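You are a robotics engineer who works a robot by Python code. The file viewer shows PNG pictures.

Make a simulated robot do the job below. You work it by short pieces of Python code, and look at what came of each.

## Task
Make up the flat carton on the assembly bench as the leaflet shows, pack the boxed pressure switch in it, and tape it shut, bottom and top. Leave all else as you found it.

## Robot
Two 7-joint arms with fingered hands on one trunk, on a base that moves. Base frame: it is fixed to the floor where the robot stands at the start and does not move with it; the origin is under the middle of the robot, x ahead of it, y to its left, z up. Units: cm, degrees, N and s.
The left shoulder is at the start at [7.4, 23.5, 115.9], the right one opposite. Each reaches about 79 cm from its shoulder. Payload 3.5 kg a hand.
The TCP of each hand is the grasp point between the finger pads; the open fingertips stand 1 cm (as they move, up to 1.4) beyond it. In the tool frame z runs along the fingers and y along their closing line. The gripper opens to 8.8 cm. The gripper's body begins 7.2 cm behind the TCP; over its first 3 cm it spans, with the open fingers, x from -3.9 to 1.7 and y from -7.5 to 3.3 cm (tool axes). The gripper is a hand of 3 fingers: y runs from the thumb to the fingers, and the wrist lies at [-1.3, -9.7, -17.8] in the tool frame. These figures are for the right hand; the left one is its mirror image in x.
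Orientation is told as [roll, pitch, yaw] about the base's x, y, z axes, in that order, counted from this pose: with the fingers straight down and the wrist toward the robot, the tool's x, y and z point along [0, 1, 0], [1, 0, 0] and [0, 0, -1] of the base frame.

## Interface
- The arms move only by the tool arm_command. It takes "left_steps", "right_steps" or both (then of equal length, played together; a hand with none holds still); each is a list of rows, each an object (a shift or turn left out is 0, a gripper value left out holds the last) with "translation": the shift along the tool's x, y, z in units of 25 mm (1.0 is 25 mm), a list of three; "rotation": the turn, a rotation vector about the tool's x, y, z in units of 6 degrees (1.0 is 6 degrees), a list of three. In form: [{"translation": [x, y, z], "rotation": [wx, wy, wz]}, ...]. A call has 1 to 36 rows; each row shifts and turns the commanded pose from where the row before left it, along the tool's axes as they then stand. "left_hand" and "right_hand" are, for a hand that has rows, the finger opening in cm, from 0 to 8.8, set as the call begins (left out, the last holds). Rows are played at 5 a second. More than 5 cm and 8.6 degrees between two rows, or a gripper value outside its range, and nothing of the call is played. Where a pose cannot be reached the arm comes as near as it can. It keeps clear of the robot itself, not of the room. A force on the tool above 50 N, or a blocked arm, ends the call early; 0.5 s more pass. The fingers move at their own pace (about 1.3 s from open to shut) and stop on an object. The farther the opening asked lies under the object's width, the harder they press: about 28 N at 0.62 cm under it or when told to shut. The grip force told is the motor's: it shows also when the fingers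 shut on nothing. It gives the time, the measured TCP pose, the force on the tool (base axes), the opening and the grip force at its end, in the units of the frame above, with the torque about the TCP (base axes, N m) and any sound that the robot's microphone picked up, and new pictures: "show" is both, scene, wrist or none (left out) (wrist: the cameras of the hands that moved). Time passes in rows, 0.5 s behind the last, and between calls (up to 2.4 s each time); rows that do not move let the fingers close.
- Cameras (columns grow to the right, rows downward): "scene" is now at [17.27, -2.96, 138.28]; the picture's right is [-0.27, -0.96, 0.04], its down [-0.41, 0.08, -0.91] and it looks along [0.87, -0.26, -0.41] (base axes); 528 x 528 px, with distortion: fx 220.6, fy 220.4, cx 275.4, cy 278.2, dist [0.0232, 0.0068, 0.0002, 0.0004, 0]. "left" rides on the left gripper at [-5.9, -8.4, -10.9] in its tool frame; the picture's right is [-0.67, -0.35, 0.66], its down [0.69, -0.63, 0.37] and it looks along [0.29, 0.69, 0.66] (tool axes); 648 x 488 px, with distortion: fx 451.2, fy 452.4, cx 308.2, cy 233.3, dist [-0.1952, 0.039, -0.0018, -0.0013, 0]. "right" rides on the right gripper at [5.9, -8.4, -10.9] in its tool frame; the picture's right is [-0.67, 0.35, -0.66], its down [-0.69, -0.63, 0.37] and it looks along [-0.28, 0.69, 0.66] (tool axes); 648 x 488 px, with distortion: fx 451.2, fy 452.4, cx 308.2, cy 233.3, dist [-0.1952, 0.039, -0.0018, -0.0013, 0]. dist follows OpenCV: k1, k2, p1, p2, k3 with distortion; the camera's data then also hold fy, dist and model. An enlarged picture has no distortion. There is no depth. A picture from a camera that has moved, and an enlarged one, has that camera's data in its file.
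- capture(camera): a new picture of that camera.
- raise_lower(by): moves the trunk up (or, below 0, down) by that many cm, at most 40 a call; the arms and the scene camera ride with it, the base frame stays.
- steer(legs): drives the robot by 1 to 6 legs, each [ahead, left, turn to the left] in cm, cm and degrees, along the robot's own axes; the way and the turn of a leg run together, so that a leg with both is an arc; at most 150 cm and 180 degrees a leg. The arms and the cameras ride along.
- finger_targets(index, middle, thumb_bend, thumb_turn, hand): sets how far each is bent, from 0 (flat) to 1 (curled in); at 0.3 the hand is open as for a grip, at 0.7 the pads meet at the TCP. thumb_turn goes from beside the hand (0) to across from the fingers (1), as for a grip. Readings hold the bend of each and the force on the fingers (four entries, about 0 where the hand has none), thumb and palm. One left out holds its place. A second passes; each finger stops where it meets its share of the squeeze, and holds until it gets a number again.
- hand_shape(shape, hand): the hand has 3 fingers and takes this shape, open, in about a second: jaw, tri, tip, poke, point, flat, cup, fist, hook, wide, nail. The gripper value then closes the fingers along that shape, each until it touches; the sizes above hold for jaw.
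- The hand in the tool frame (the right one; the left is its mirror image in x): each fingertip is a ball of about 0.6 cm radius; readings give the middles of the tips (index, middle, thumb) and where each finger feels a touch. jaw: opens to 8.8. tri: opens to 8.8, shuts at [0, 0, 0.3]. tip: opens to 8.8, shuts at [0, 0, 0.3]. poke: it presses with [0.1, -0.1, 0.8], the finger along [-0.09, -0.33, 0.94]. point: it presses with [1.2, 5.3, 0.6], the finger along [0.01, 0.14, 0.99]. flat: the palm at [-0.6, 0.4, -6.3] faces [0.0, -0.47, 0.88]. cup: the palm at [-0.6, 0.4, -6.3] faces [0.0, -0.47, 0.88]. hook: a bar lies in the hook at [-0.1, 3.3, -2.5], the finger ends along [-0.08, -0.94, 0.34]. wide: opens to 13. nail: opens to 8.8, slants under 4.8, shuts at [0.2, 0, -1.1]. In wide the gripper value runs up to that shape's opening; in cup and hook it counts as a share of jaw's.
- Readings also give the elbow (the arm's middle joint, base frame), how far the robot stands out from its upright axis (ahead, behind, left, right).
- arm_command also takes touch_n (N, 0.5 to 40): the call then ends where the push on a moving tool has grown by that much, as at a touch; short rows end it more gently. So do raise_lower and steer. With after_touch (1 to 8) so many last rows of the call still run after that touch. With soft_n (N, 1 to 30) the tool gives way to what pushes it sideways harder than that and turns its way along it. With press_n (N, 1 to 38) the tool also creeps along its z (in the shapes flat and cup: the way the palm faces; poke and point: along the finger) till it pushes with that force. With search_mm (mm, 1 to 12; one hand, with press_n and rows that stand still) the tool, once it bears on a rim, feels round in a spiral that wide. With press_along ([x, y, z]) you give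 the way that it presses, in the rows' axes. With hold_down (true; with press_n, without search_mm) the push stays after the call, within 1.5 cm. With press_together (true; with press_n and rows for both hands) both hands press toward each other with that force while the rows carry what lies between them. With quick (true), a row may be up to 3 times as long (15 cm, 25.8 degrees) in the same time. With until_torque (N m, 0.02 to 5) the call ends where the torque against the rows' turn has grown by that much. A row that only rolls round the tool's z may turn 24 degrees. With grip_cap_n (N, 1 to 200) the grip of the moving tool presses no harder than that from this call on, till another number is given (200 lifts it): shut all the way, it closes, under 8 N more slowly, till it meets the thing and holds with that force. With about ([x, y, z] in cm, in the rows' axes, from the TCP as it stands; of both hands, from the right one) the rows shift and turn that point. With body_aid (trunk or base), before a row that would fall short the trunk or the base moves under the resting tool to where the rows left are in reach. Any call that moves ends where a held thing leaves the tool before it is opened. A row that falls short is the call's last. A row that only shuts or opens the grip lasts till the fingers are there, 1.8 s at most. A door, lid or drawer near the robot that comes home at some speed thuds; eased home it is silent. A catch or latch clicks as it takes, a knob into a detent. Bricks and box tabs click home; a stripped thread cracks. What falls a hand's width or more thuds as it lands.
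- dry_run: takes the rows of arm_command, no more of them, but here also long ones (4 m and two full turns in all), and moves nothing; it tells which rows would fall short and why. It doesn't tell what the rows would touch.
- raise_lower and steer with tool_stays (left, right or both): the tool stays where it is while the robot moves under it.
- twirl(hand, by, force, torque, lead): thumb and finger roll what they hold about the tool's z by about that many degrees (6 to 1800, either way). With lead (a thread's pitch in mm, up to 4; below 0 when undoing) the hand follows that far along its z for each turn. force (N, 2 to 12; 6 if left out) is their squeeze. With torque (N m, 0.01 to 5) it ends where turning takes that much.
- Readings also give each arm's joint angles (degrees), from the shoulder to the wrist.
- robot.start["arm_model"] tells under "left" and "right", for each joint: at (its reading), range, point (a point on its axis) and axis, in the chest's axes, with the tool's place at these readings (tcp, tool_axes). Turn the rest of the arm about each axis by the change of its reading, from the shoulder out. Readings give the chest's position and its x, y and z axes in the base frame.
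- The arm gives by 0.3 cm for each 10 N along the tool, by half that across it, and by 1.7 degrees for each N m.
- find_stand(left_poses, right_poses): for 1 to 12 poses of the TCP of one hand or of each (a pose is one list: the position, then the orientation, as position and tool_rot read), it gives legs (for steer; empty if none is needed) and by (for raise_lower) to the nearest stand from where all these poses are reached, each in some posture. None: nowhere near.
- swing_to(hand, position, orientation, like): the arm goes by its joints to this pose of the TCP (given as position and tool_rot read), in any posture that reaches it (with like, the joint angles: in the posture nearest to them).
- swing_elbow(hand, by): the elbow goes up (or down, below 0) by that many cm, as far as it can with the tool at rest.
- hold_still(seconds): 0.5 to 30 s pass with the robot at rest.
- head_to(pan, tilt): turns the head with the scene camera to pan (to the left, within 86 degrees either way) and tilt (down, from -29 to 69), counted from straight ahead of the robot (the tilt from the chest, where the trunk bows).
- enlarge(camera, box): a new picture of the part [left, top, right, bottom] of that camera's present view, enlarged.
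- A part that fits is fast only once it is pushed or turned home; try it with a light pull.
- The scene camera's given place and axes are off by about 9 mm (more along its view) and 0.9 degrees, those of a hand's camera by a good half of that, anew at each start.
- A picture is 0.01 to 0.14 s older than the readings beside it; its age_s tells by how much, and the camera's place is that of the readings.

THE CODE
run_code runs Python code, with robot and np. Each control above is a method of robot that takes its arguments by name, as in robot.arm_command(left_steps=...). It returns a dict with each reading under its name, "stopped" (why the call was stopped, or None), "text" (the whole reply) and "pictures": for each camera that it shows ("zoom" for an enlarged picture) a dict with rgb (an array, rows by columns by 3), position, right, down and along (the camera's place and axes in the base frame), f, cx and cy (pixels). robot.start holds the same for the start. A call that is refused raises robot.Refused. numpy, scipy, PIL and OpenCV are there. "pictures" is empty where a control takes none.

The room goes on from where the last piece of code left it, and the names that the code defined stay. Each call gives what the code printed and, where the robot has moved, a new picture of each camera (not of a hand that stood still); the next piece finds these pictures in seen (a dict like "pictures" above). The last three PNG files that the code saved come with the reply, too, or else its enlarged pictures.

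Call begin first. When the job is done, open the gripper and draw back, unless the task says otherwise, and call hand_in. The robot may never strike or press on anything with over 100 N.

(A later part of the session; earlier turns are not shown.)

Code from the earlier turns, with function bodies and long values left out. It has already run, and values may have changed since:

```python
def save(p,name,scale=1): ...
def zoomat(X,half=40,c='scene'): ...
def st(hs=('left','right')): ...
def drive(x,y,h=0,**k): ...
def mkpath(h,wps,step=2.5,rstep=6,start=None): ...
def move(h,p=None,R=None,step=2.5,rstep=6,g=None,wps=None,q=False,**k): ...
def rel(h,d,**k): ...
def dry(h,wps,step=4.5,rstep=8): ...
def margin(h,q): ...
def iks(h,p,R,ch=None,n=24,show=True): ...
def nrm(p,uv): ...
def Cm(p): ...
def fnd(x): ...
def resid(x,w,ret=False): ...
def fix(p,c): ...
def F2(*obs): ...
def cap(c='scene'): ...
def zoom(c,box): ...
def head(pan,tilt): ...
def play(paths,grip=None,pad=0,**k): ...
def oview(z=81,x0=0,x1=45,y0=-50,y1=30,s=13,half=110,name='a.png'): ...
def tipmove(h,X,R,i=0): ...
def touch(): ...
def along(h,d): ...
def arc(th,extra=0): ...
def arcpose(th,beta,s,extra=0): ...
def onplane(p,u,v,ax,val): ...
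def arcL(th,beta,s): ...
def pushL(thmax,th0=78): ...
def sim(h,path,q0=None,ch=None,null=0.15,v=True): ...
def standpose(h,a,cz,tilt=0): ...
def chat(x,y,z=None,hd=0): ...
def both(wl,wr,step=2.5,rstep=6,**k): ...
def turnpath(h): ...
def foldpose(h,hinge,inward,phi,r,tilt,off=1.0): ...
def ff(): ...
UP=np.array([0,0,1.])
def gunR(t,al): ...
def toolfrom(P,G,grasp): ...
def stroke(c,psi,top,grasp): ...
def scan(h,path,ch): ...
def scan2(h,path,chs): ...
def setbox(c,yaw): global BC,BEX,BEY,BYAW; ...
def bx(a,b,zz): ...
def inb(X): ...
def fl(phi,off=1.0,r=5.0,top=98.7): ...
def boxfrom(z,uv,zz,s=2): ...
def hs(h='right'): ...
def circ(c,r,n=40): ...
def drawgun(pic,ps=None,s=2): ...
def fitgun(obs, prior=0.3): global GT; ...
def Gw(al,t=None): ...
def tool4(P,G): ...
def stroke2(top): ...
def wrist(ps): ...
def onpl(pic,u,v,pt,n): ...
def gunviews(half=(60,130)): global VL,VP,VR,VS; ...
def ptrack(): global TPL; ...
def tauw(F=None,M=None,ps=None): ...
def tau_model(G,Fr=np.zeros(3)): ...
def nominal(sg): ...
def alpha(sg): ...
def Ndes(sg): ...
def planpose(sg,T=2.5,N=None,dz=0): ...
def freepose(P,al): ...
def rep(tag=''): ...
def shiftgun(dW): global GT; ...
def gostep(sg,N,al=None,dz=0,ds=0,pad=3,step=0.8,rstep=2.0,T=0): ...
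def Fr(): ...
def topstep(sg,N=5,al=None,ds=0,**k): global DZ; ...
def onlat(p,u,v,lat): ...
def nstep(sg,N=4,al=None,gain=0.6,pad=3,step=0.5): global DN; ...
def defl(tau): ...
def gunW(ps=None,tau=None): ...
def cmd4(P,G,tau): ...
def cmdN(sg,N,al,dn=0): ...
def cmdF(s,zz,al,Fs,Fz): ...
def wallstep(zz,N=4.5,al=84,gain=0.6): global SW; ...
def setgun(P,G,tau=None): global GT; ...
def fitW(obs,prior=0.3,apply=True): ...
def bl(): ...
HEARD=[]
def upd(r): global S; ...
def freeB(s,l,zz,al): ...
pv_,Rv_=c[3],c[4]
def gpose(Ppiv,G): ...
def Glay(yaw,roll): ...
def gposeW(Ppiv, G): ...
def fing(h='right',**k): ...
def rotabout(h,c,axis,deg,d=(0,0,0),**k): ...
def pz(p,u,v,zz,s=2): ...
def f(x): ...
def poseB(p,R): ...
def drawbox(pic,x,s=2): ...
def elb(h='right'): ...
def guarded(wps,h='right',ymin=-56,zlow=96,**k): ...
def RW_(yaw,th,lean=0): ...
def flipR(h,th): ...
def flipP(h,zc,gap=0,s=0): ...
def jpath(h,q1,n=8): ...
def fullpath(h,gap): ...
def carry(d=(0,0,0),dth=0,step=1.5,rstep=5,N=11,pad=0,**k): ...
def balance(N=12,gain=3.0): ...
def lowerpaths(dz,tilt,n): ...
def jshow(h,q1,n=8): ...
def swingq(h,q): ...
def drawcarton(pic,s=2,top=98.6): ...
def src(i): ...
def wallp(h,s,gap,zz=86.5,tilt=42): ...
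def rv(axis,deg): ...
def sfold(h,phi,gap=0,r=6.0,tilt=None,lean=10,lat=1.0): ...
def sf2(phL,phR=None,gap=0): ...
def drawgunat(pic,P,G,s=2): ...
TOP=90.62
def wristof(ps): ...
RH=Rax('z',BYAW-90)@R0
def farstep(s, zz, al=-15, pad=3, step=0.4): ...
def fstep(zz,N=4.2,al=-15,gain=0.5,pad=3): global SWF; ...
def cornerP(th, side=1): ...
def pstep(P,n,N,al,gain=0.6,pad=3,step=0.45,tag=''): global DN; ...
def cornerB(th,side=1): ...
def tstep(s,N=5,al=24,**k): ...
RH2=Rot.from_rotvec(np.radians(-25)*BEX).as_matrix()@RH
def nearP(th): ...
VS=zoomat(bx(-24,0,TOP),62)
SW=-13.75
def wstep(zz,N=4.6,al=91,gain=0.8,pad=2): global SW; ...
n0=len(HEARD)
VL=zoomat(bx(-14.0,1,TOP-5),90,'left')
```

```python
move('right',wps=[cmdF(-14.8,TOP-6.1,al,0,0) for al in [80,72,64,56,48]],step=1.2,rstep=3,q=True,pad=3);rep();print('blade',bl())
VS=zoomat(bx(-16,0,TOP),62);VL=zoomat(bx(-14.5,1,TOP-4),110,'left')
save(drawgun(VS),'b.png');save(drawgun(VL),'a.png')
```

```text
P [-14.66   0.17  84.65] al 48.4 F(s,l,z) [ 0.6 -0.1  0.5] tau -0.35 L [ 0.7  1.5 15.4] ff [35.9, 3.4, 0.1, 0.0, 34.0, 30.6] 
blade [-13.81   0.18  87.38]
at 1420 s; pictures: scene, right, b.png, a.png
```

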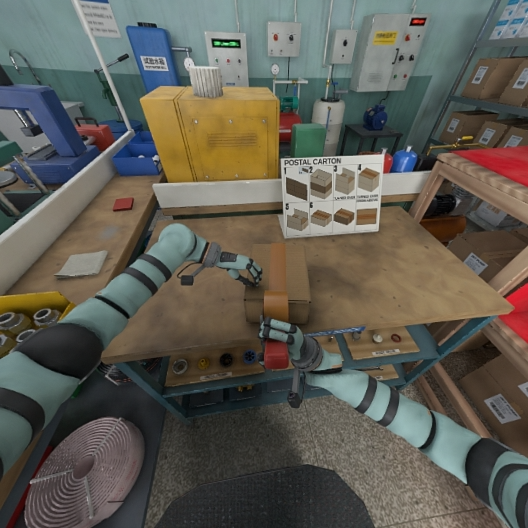

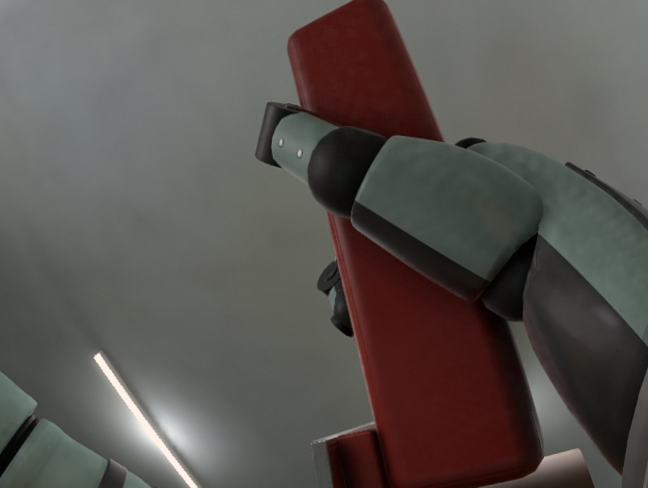

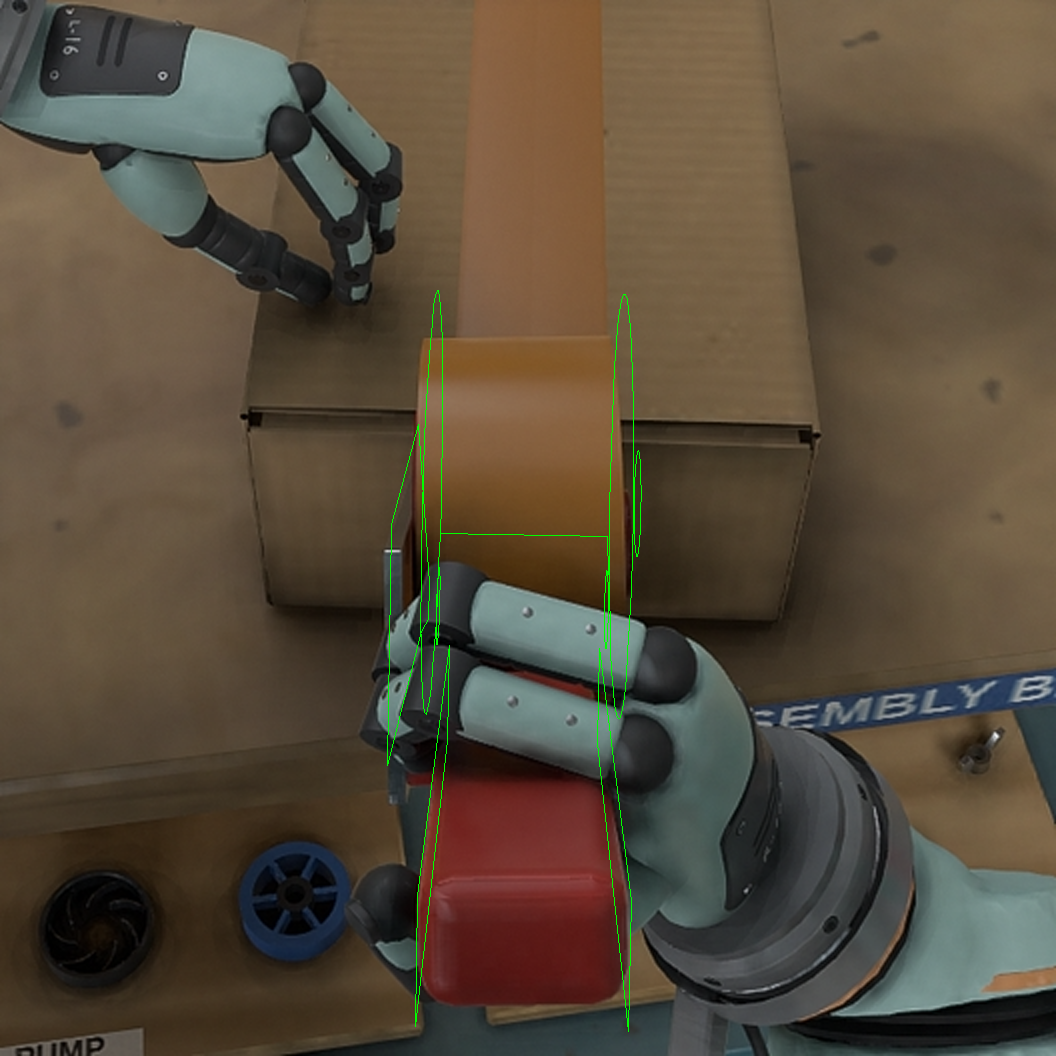

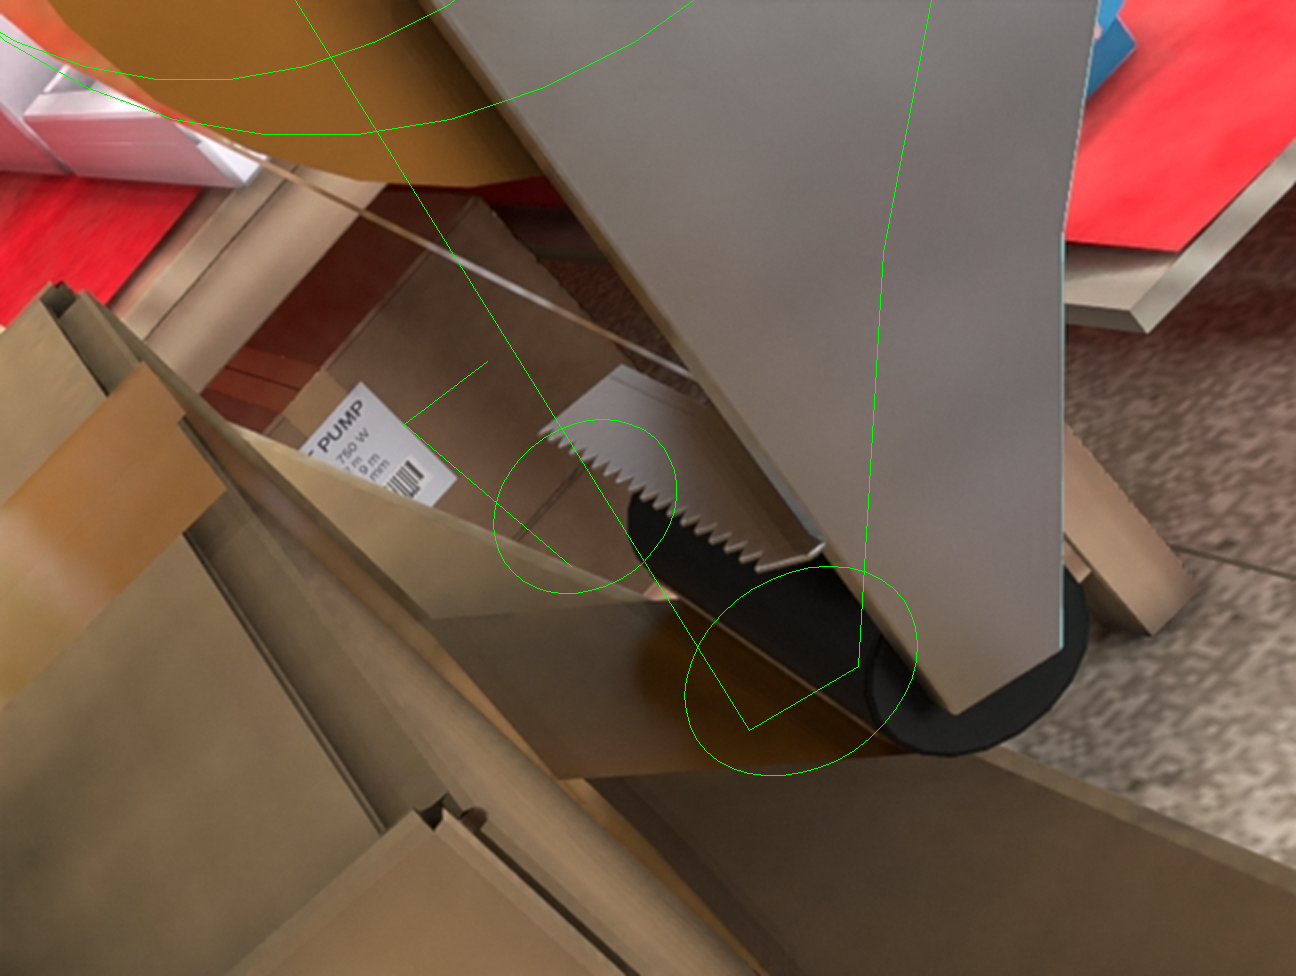

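```python
hs()
fing(middle=1);hs()
VS=zoomat(bx(-16,0,TOP),62);VL=zoomat(bx(-15.5,1,TOP-4),110,'left')
save(drawgun(VS),'b.png');save(drawgun(VL),'a.png')
```

```text
bend [0.9, 0.9, 0.86, 0.21] ff [35.9, 3.4, 0.1, 0.0, 34.0, 30.6] tips [[0.44, -1.37, -3.13], [-0.86, -1.43, -3.31], [4.87, 2.07, -3.04]] ['right_touch: [[1.26, 2.12, -6.34], [-0.61, -1.7, -3.35], [4.66, 1.24, -3.77]]'] gf 52.4
{'middle': 1} bend [0.9, 0.91, 0.86, 0.21] ff [35.3, 9.3, 0.0, 0.0, 36.9, 33.8] F [-0.6 -0.2 -4. ] tips [[-12.1, 18.1, 100.8], [-11.0, 17.5, 100.7], [-16.7, 19.1, 103.9]] 
bend [0.9, 0.91, 0.86, 0.21] ff [35.3, 9.3, 0.0, 0.0, 36.9, 33.8] tips [[0.44, -1.37, -3.13], [-0.86, -1.43, -3.31], [4.89, 2.17, -2.82]] ['right_touch: [[1.17, 2.05, -6.19], [-0.77, -1.84, -3.43], [4.73, 1.14, -3.82]]'] gf 57.4
at 1421 s; pictures: scene, b.png, a.png
```

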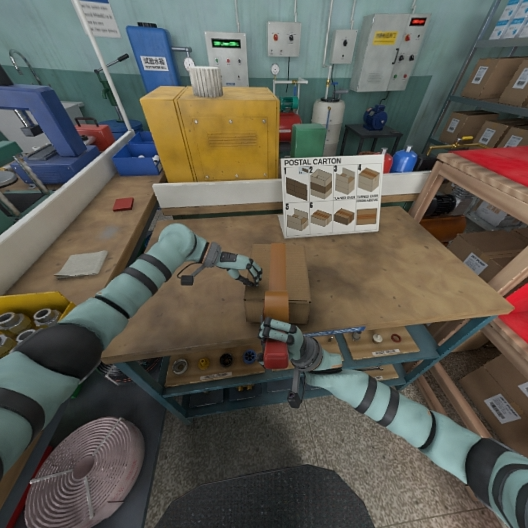

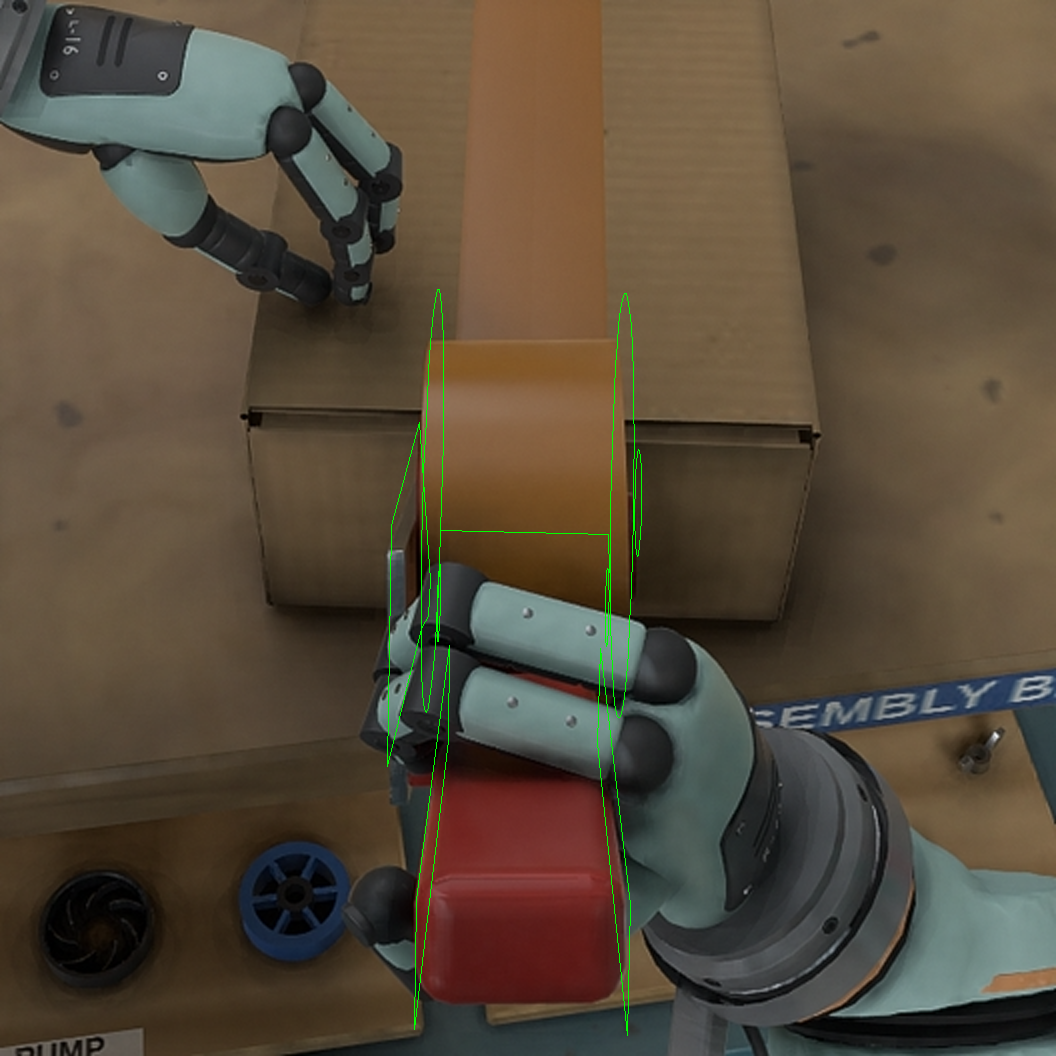

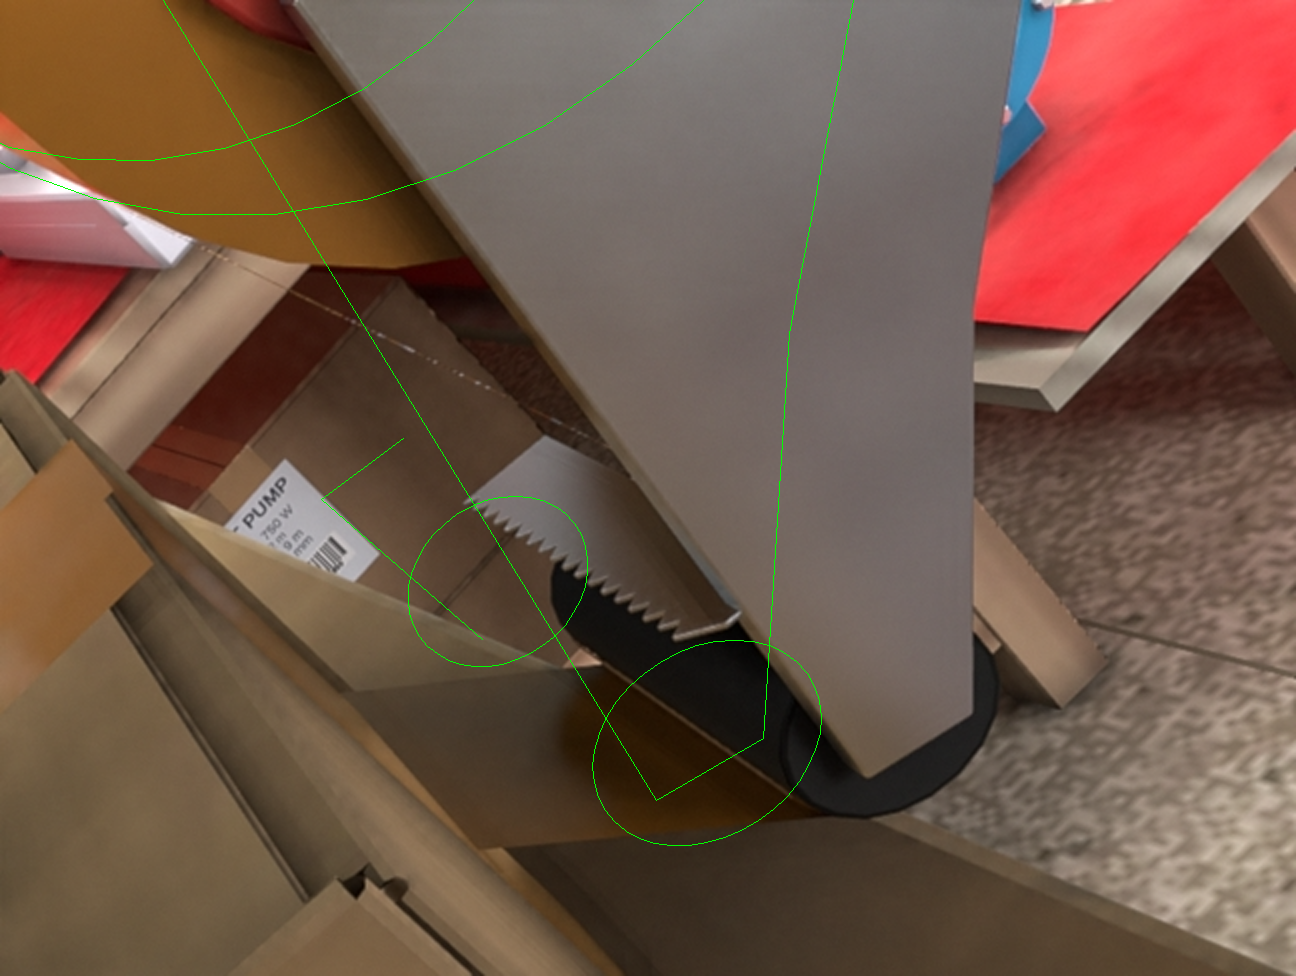

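```python
fitW([(VS,dict(pB=(388,551),plateo=(391,803)),2),(VL,dict(btip=(465,502),btipL=(675,637),broot=(545,436),p0=(868,778),p1=(973,713),pC=(293,3)),2)],prior=0.2);rep('fit');print(bl())
move('right',wps=[cmdF(-15.3,TOP-6.5,40,0,0),cmdF(-14.5,TOP-6.6,34,0,0)],step=0.7,rstep=2.5,q=True,pad=2);rep();print('blade',bl())
VL=zoomat(bx(-14.0,1,TOP-4),110,'left');save(drawgun(VL),'a.png')
```

```text
res mm [ 0.1  0.3  0.2 -1.3  0.5 -0.1  0.9  0.5  0.1 -0.3 -0.8  0.5 -0.8 -0.   1.1 -0.9] rot [ 2.   0.2 -5.1] P [-16.17  -0.12  83.15] w axis [ 0.02 -1.    0.03]
fit P [-16.18  -0.12  83.15] al 43.6 F(s,l,z) [-0.2 -0.1  0.1] tau -0.32 L [ 1.3  1.7 15.1] ff [35.3, 9.3, 0.0, 0.0, 36.9, 33.8] 
[-15.11  -0.01  85.79]
 P [-14.35  -0.2   83.95] al 34.2 F(s,l,z) [0.  0.1 0.2] tau -0.28 L [ 0.8  1.3 15.4] ff [33.4, 9.0, 0.0, 0.0, 35.0, 32.3] 
blade [-12.86  -0.2   86.39]
at 1424 s; pictures: scene, right, a.png
```

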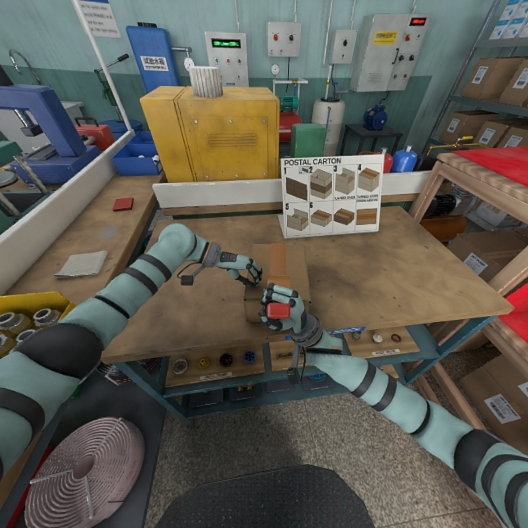

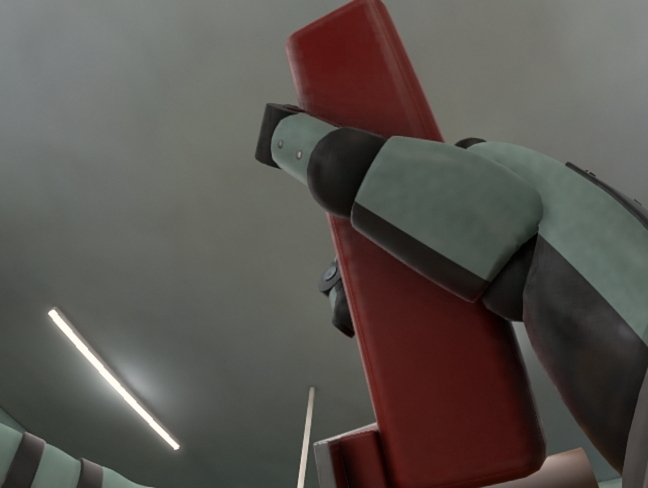

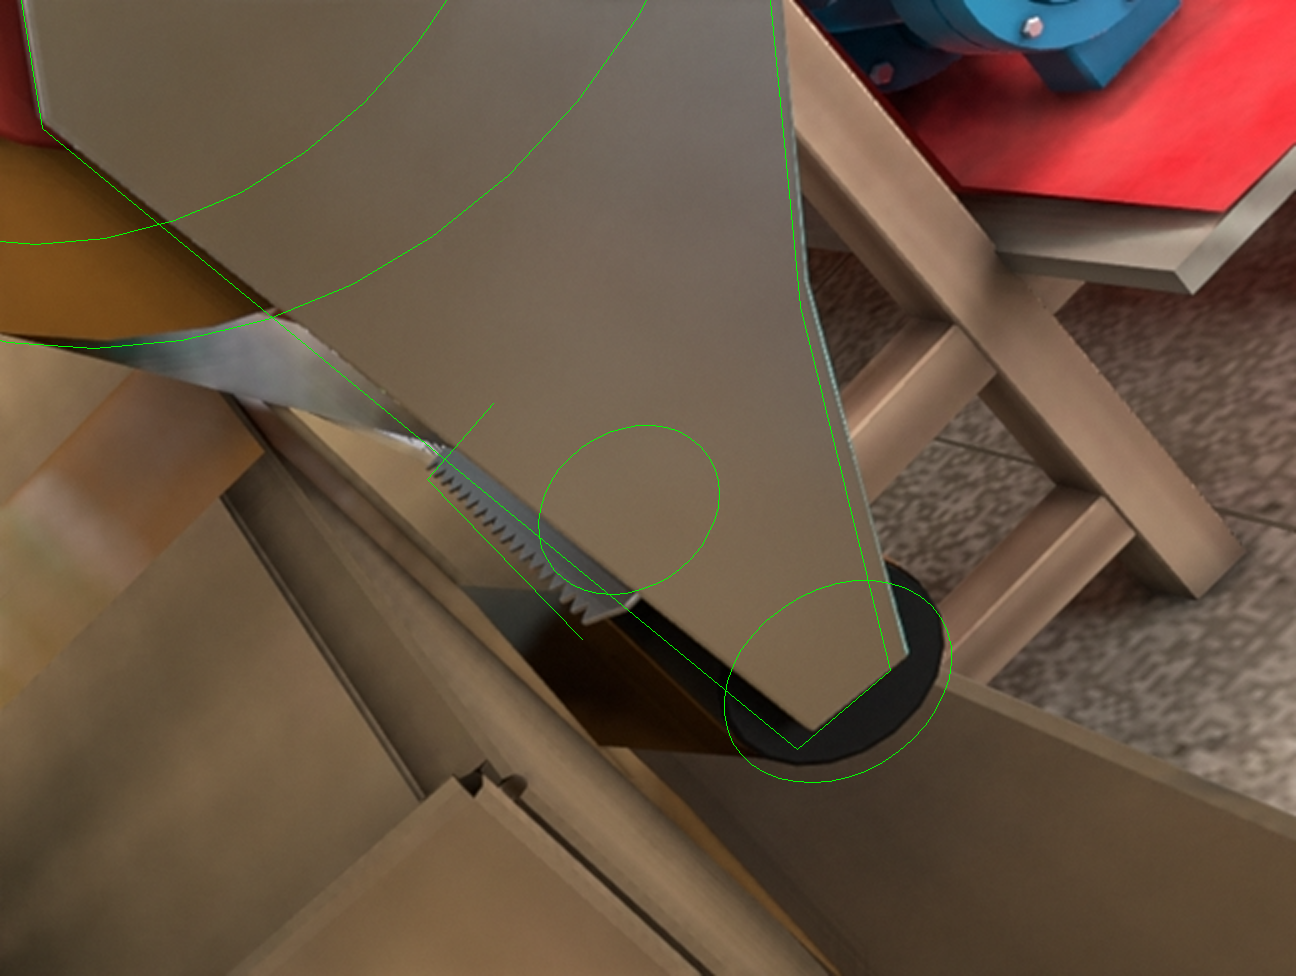

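```python
n0=len(HEARD)
for i in range(9):
    rel('right',0.3*BEX,pad=2,q=True);rep(i)
    if len(HEARD)>n0 or Fr()[0]<-2.6: break
print(bl())
VL=zoomat(bx(-14.0,1,TOP-4),110,'left');save(VL,'a.png',2)
```

```text
0 P [-14.32  -0.08  83.91] al 33.6 F(s,l,z) [0.  0.1 0.5] tau -0.35 L [ 1.2  1.4 15.7] ff [33.4, 9.0, 0.1, 0.1, 34.5, 31.9] 
1 P [-13.91  -0.06  83.98] al 33.8 F(s,l,z) [ 0.1  0.3 -0. ] tau -0.33 L [ 1.5  1.4 15.9] ff [35.5, 9.0, 0.0, 0.0, 36.7, 32.8] 
2 P [-13.76  -0.2   83.86] al 33.4 F(s,l,z) [-0.7 -0.1  0.1] tau -0.36 L [ 1.2  1.4 15.4] ff [34.5, 9.2, 0.0, 0.1, 36.4, 32.5] 
3 P [-13.67  -0.16  83.71] al 32.7 F(s,l,z) [-1.5 -0.2  0.9] tau -0.43 L [ 0.9  1.7 15. ] ff [36.9, 9.1, 0.1, 0.0, 39.2, 32.3] 
HEARD snap
4 P [-14.41   0.    83.2 ] al 30.1 F(s,l,z) [-2.1  0.1  1.3] tau -0.72 L [ 1.5  1.4 14.6] ff [39.6, 8.5, 0.0, 0.1, 44.5, 31.1] 
[-12.75  -0.    85.53]
at 1428 s; pictures: scene, right, a.png
```

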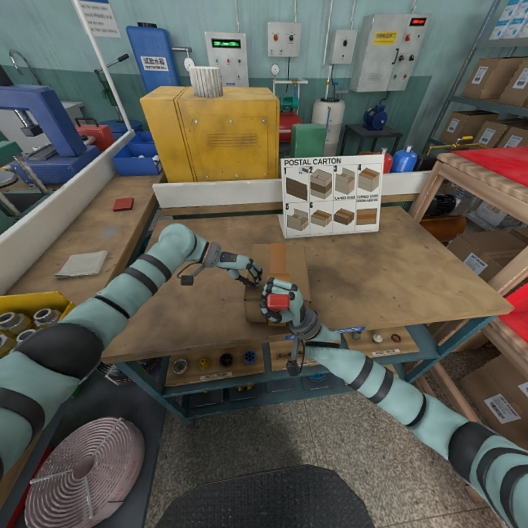

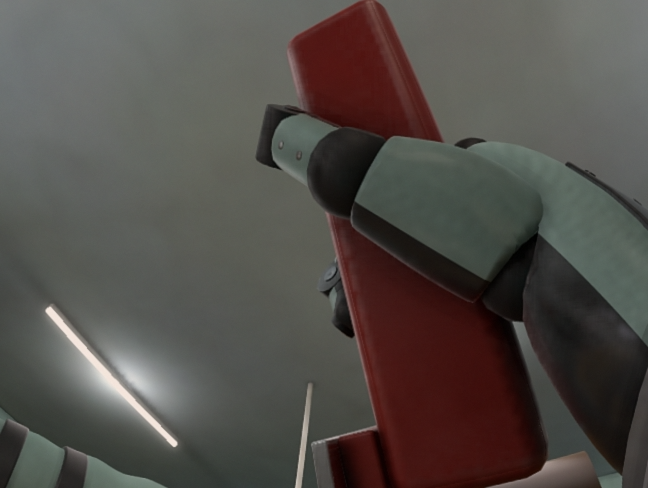

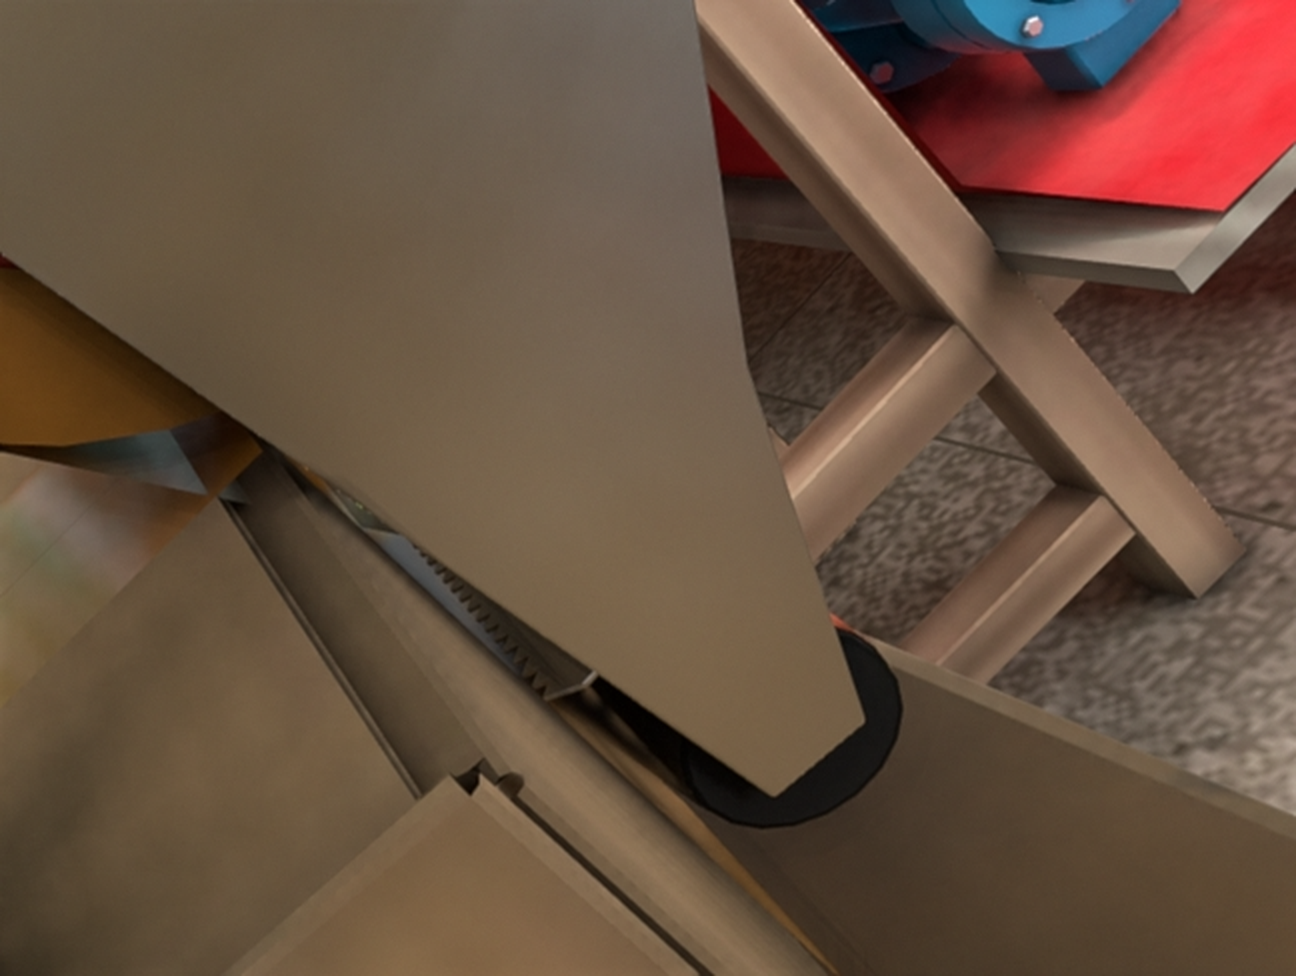

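```python
rel('right',-2.5*BEX,step=0.6,pad=1,q=True);rep()
VL=zoomat(bx(-15,1,TOP-4),110,'left');save(drawgun(VL),'a.png')
wps=[freeB(-18,-3,88,30),freeB(-16,-15,90,18),freeB(-2,-22,88,5)]
dry('right',wps)
move('right',wps=wps,step=1.8,rstep=4,q=True,pad=1);rep()
rel('left',[0,0,2],step=0.7,q=True);move('left',bx(-10,18,100),RH2,q=True)
z=zoomat(bx(-3,0,87),50);save(z,'b.png',2);hs()
```

```text
P [-15.27  -0.07  83.88] al 34.2 F(s,l,z) [-0.2  0.1  0.8] tau -0.29 L [ 1.3  1.2 14.3] ff [36.5, 8.8, 0.1, 0.0, 38.2, 31.2] 
every row is in reach
right fingertips at the last pose, as now bent (base frame): [[210.9, -46.9, 109.6], [211.8, -47.2, 108.9], [209.2, -46.9, 115.0]]
 P [ -1.59 -21.96  88.11] al 6.1 F(s,l,z) [-0.4  0.3  0.8] tau -0.07 L [ 0.8  2.5 16.1] ff [32.7, 8.9, 0.0, 0.1, 35.0, 29.2] 
bend [0.89, 0.91, 0.84, 0.21] ff [30.9, 8.9, 0.1, 0.0, 32.9, 28.6] tips [[0.43, -1.45, -3.11], [-0.76, -1.46, -3.27], [4.95, 1.97, -2.95]] ['right_touch: [[1.1, 2.12, -6.36], [-0.66, -2.02, -3.35], [4.8, 1.1, -3.8]]'] gf 50.8
at 1437 s; pictures: scene, right, left, a.png, b.png
```

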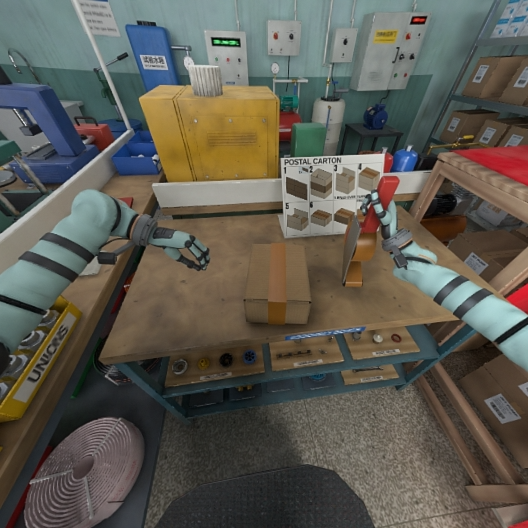

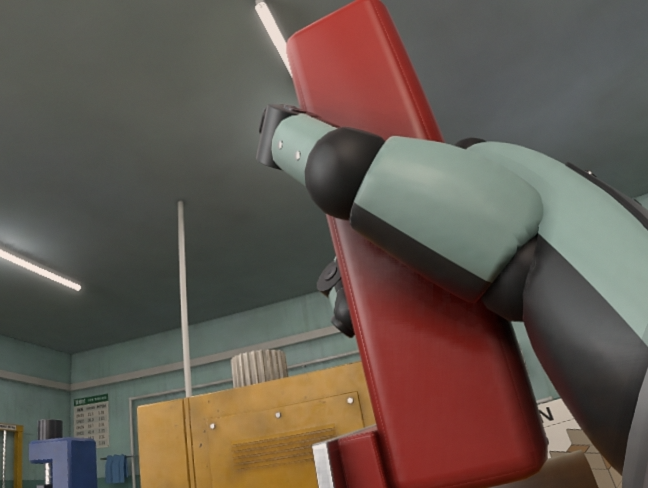

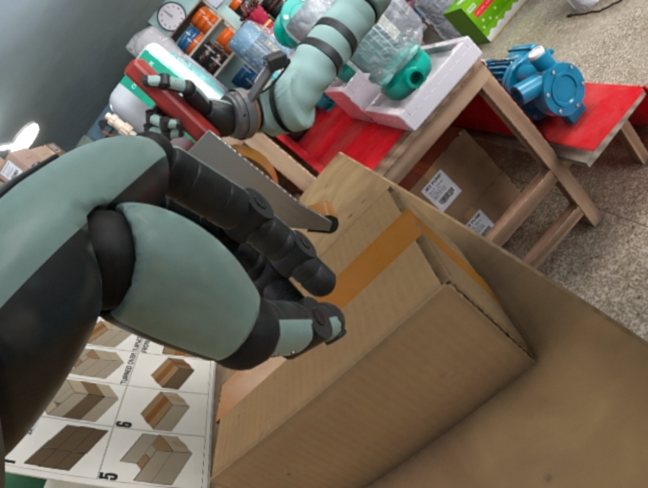

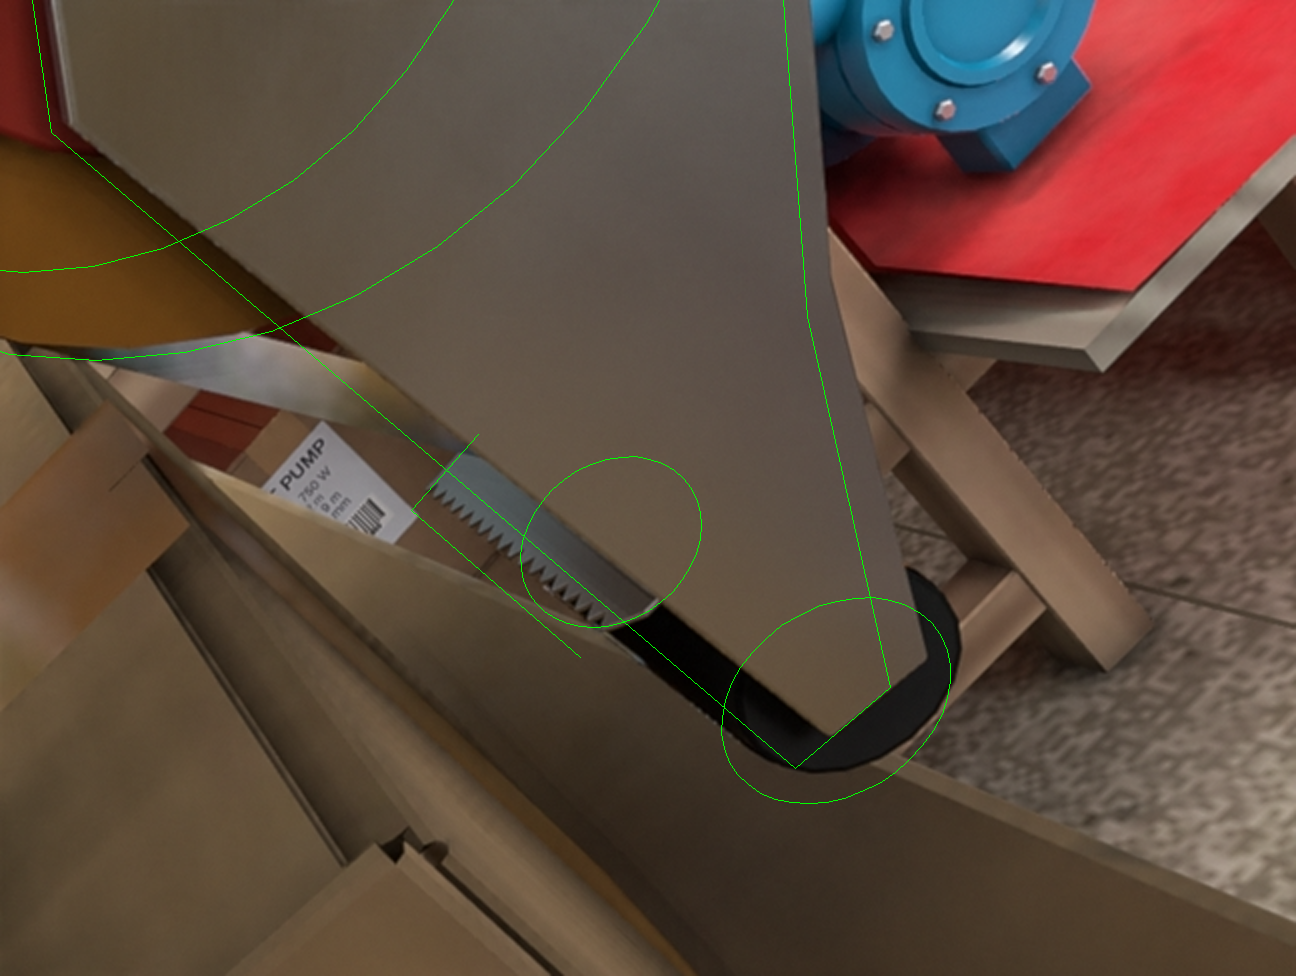

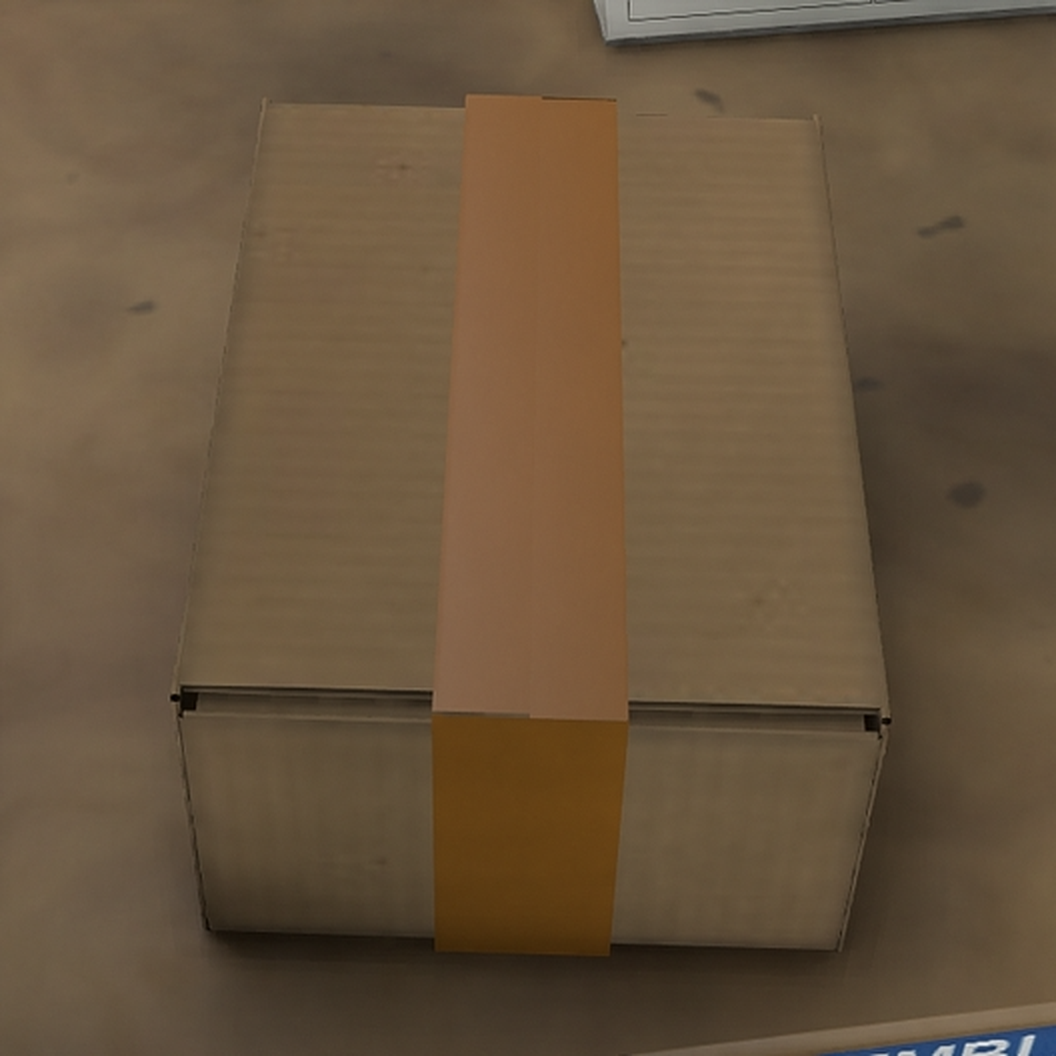

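```python
move('left',bx(-12,14,104),RH,q=True)
drive(-30,19.5,tool_stays='right');rep();st('left')
pv2=bx(11,2,TOP+5.5)
wps=[(bx(2,14,105),RH2),(pv2+UP*7-BEX*3,Rv_),(pv2+UP*0.5,Rv_)]
o=sim('left',mkpath('left',wps,2.5,6));dry('left',wps)
print('cam',inb(pv2+Rv_@[-5.9,-8.4,-10.9]),'wrist',inb(pv2+Rv_@[1.3,-9.7,-17.8]),o[-1][2].round(0))
```

```text
base [-30.23  19.67   0.1 ] None
 P [ -2.14 -22.17  88.1 ] al 5.1 F(s,l,z) [-0.8 -0.4  0.5] tau -0.12 L [-0.8 -0.6 -0.9] ff [31.1, 8.8, 0.0, 0.0, 33.8, 28.9] 
left p [ 22.34  25.71 103.94] rpy [  0.    0.2 -98.2] F [-0.89 -0.43 -0.9 ] M [-0.01  0.04  0.03] w 0.38 gf 0.0 elb [  5.  54. 113.]
left worst err 0.01 min margin 25 end q [  73.    9.  -23.   50.  116. -114. -143.] elbow [  4.  40. 106.]
every row is in reach
left fingertips at the last pose, as now bent (base frame): [[218.2, -23.3, 95.6], [217.7, -24.2, 96.6], [219.2, -23.3, 97.0]]
cam [ 16.09  14.74 102.13] wrist [ 10.88  16.25 110.6 ] [[-26.  37. 116.]
 [-24.  43. 117.]
 [-15.  43. 113.]
 [  4.  40. 106.]
 [ 13.  36. 106.]
 [ 29.  26. 111.]
 [ 28.  22. 107.]]
at 1443 s; pictures: scene, right, left
```

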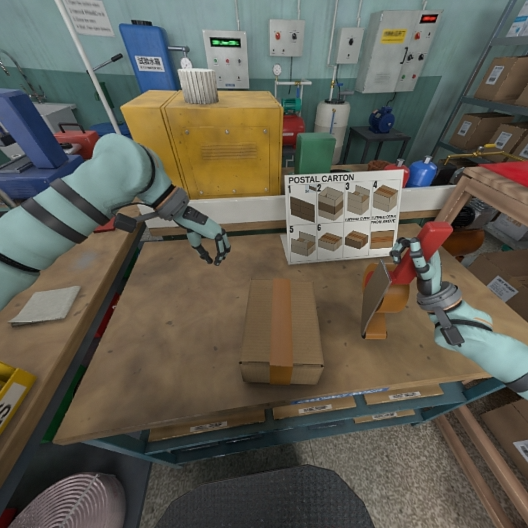

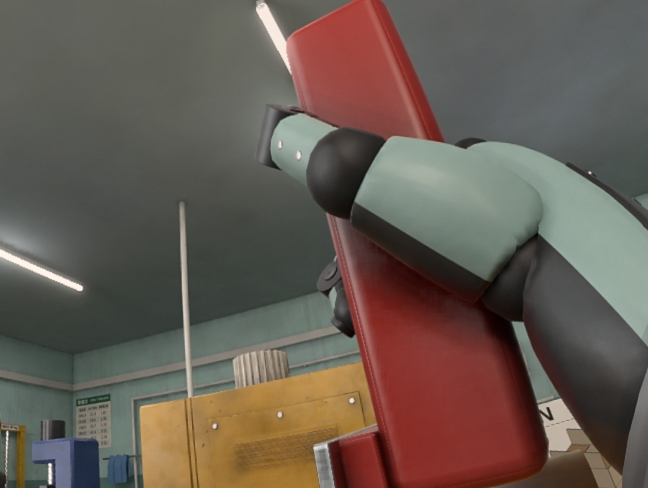

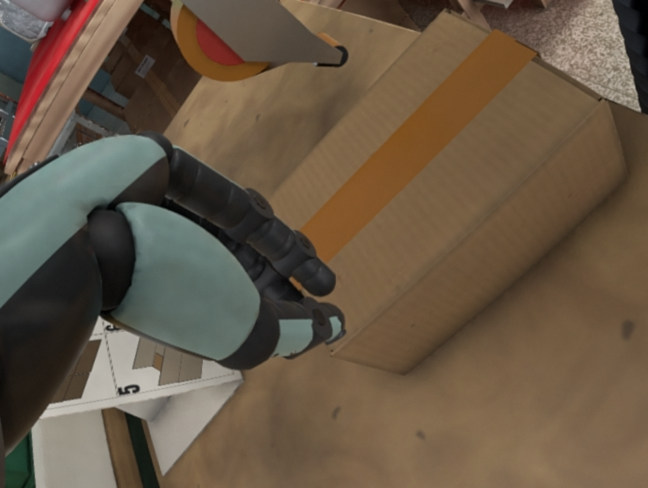

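```python
wps=[(pv2+UP*7-BEX*2+BEY*4,Rv_),(pv2+UP*0.5+BEX*2.0,Rv_)]
dry('left',wps)
move('left',wps=wps,step=2.5,rstep=6,pad=1)
save(zoomat(bx(12,0,85.5),130,'left'),'a.png',2)
```

```text
every row is in reach
left fingertips at the last pose, as now bent (base frame): [[220.1, -23.0, 95.7], [219.7, -23.8, 96.6], [221.1, -22.9, 97.0]]
left p [28.87 11.57 96.47] rpy [ 57.1  38.4 175.4] F [ 0.12 -0.25  0.  ] M [-0.03  0.01  0.01] w 0.38 gf 0.1 elb [  5.  38. 108.]
at 1449 s; pictures: scene, left, a.png
```

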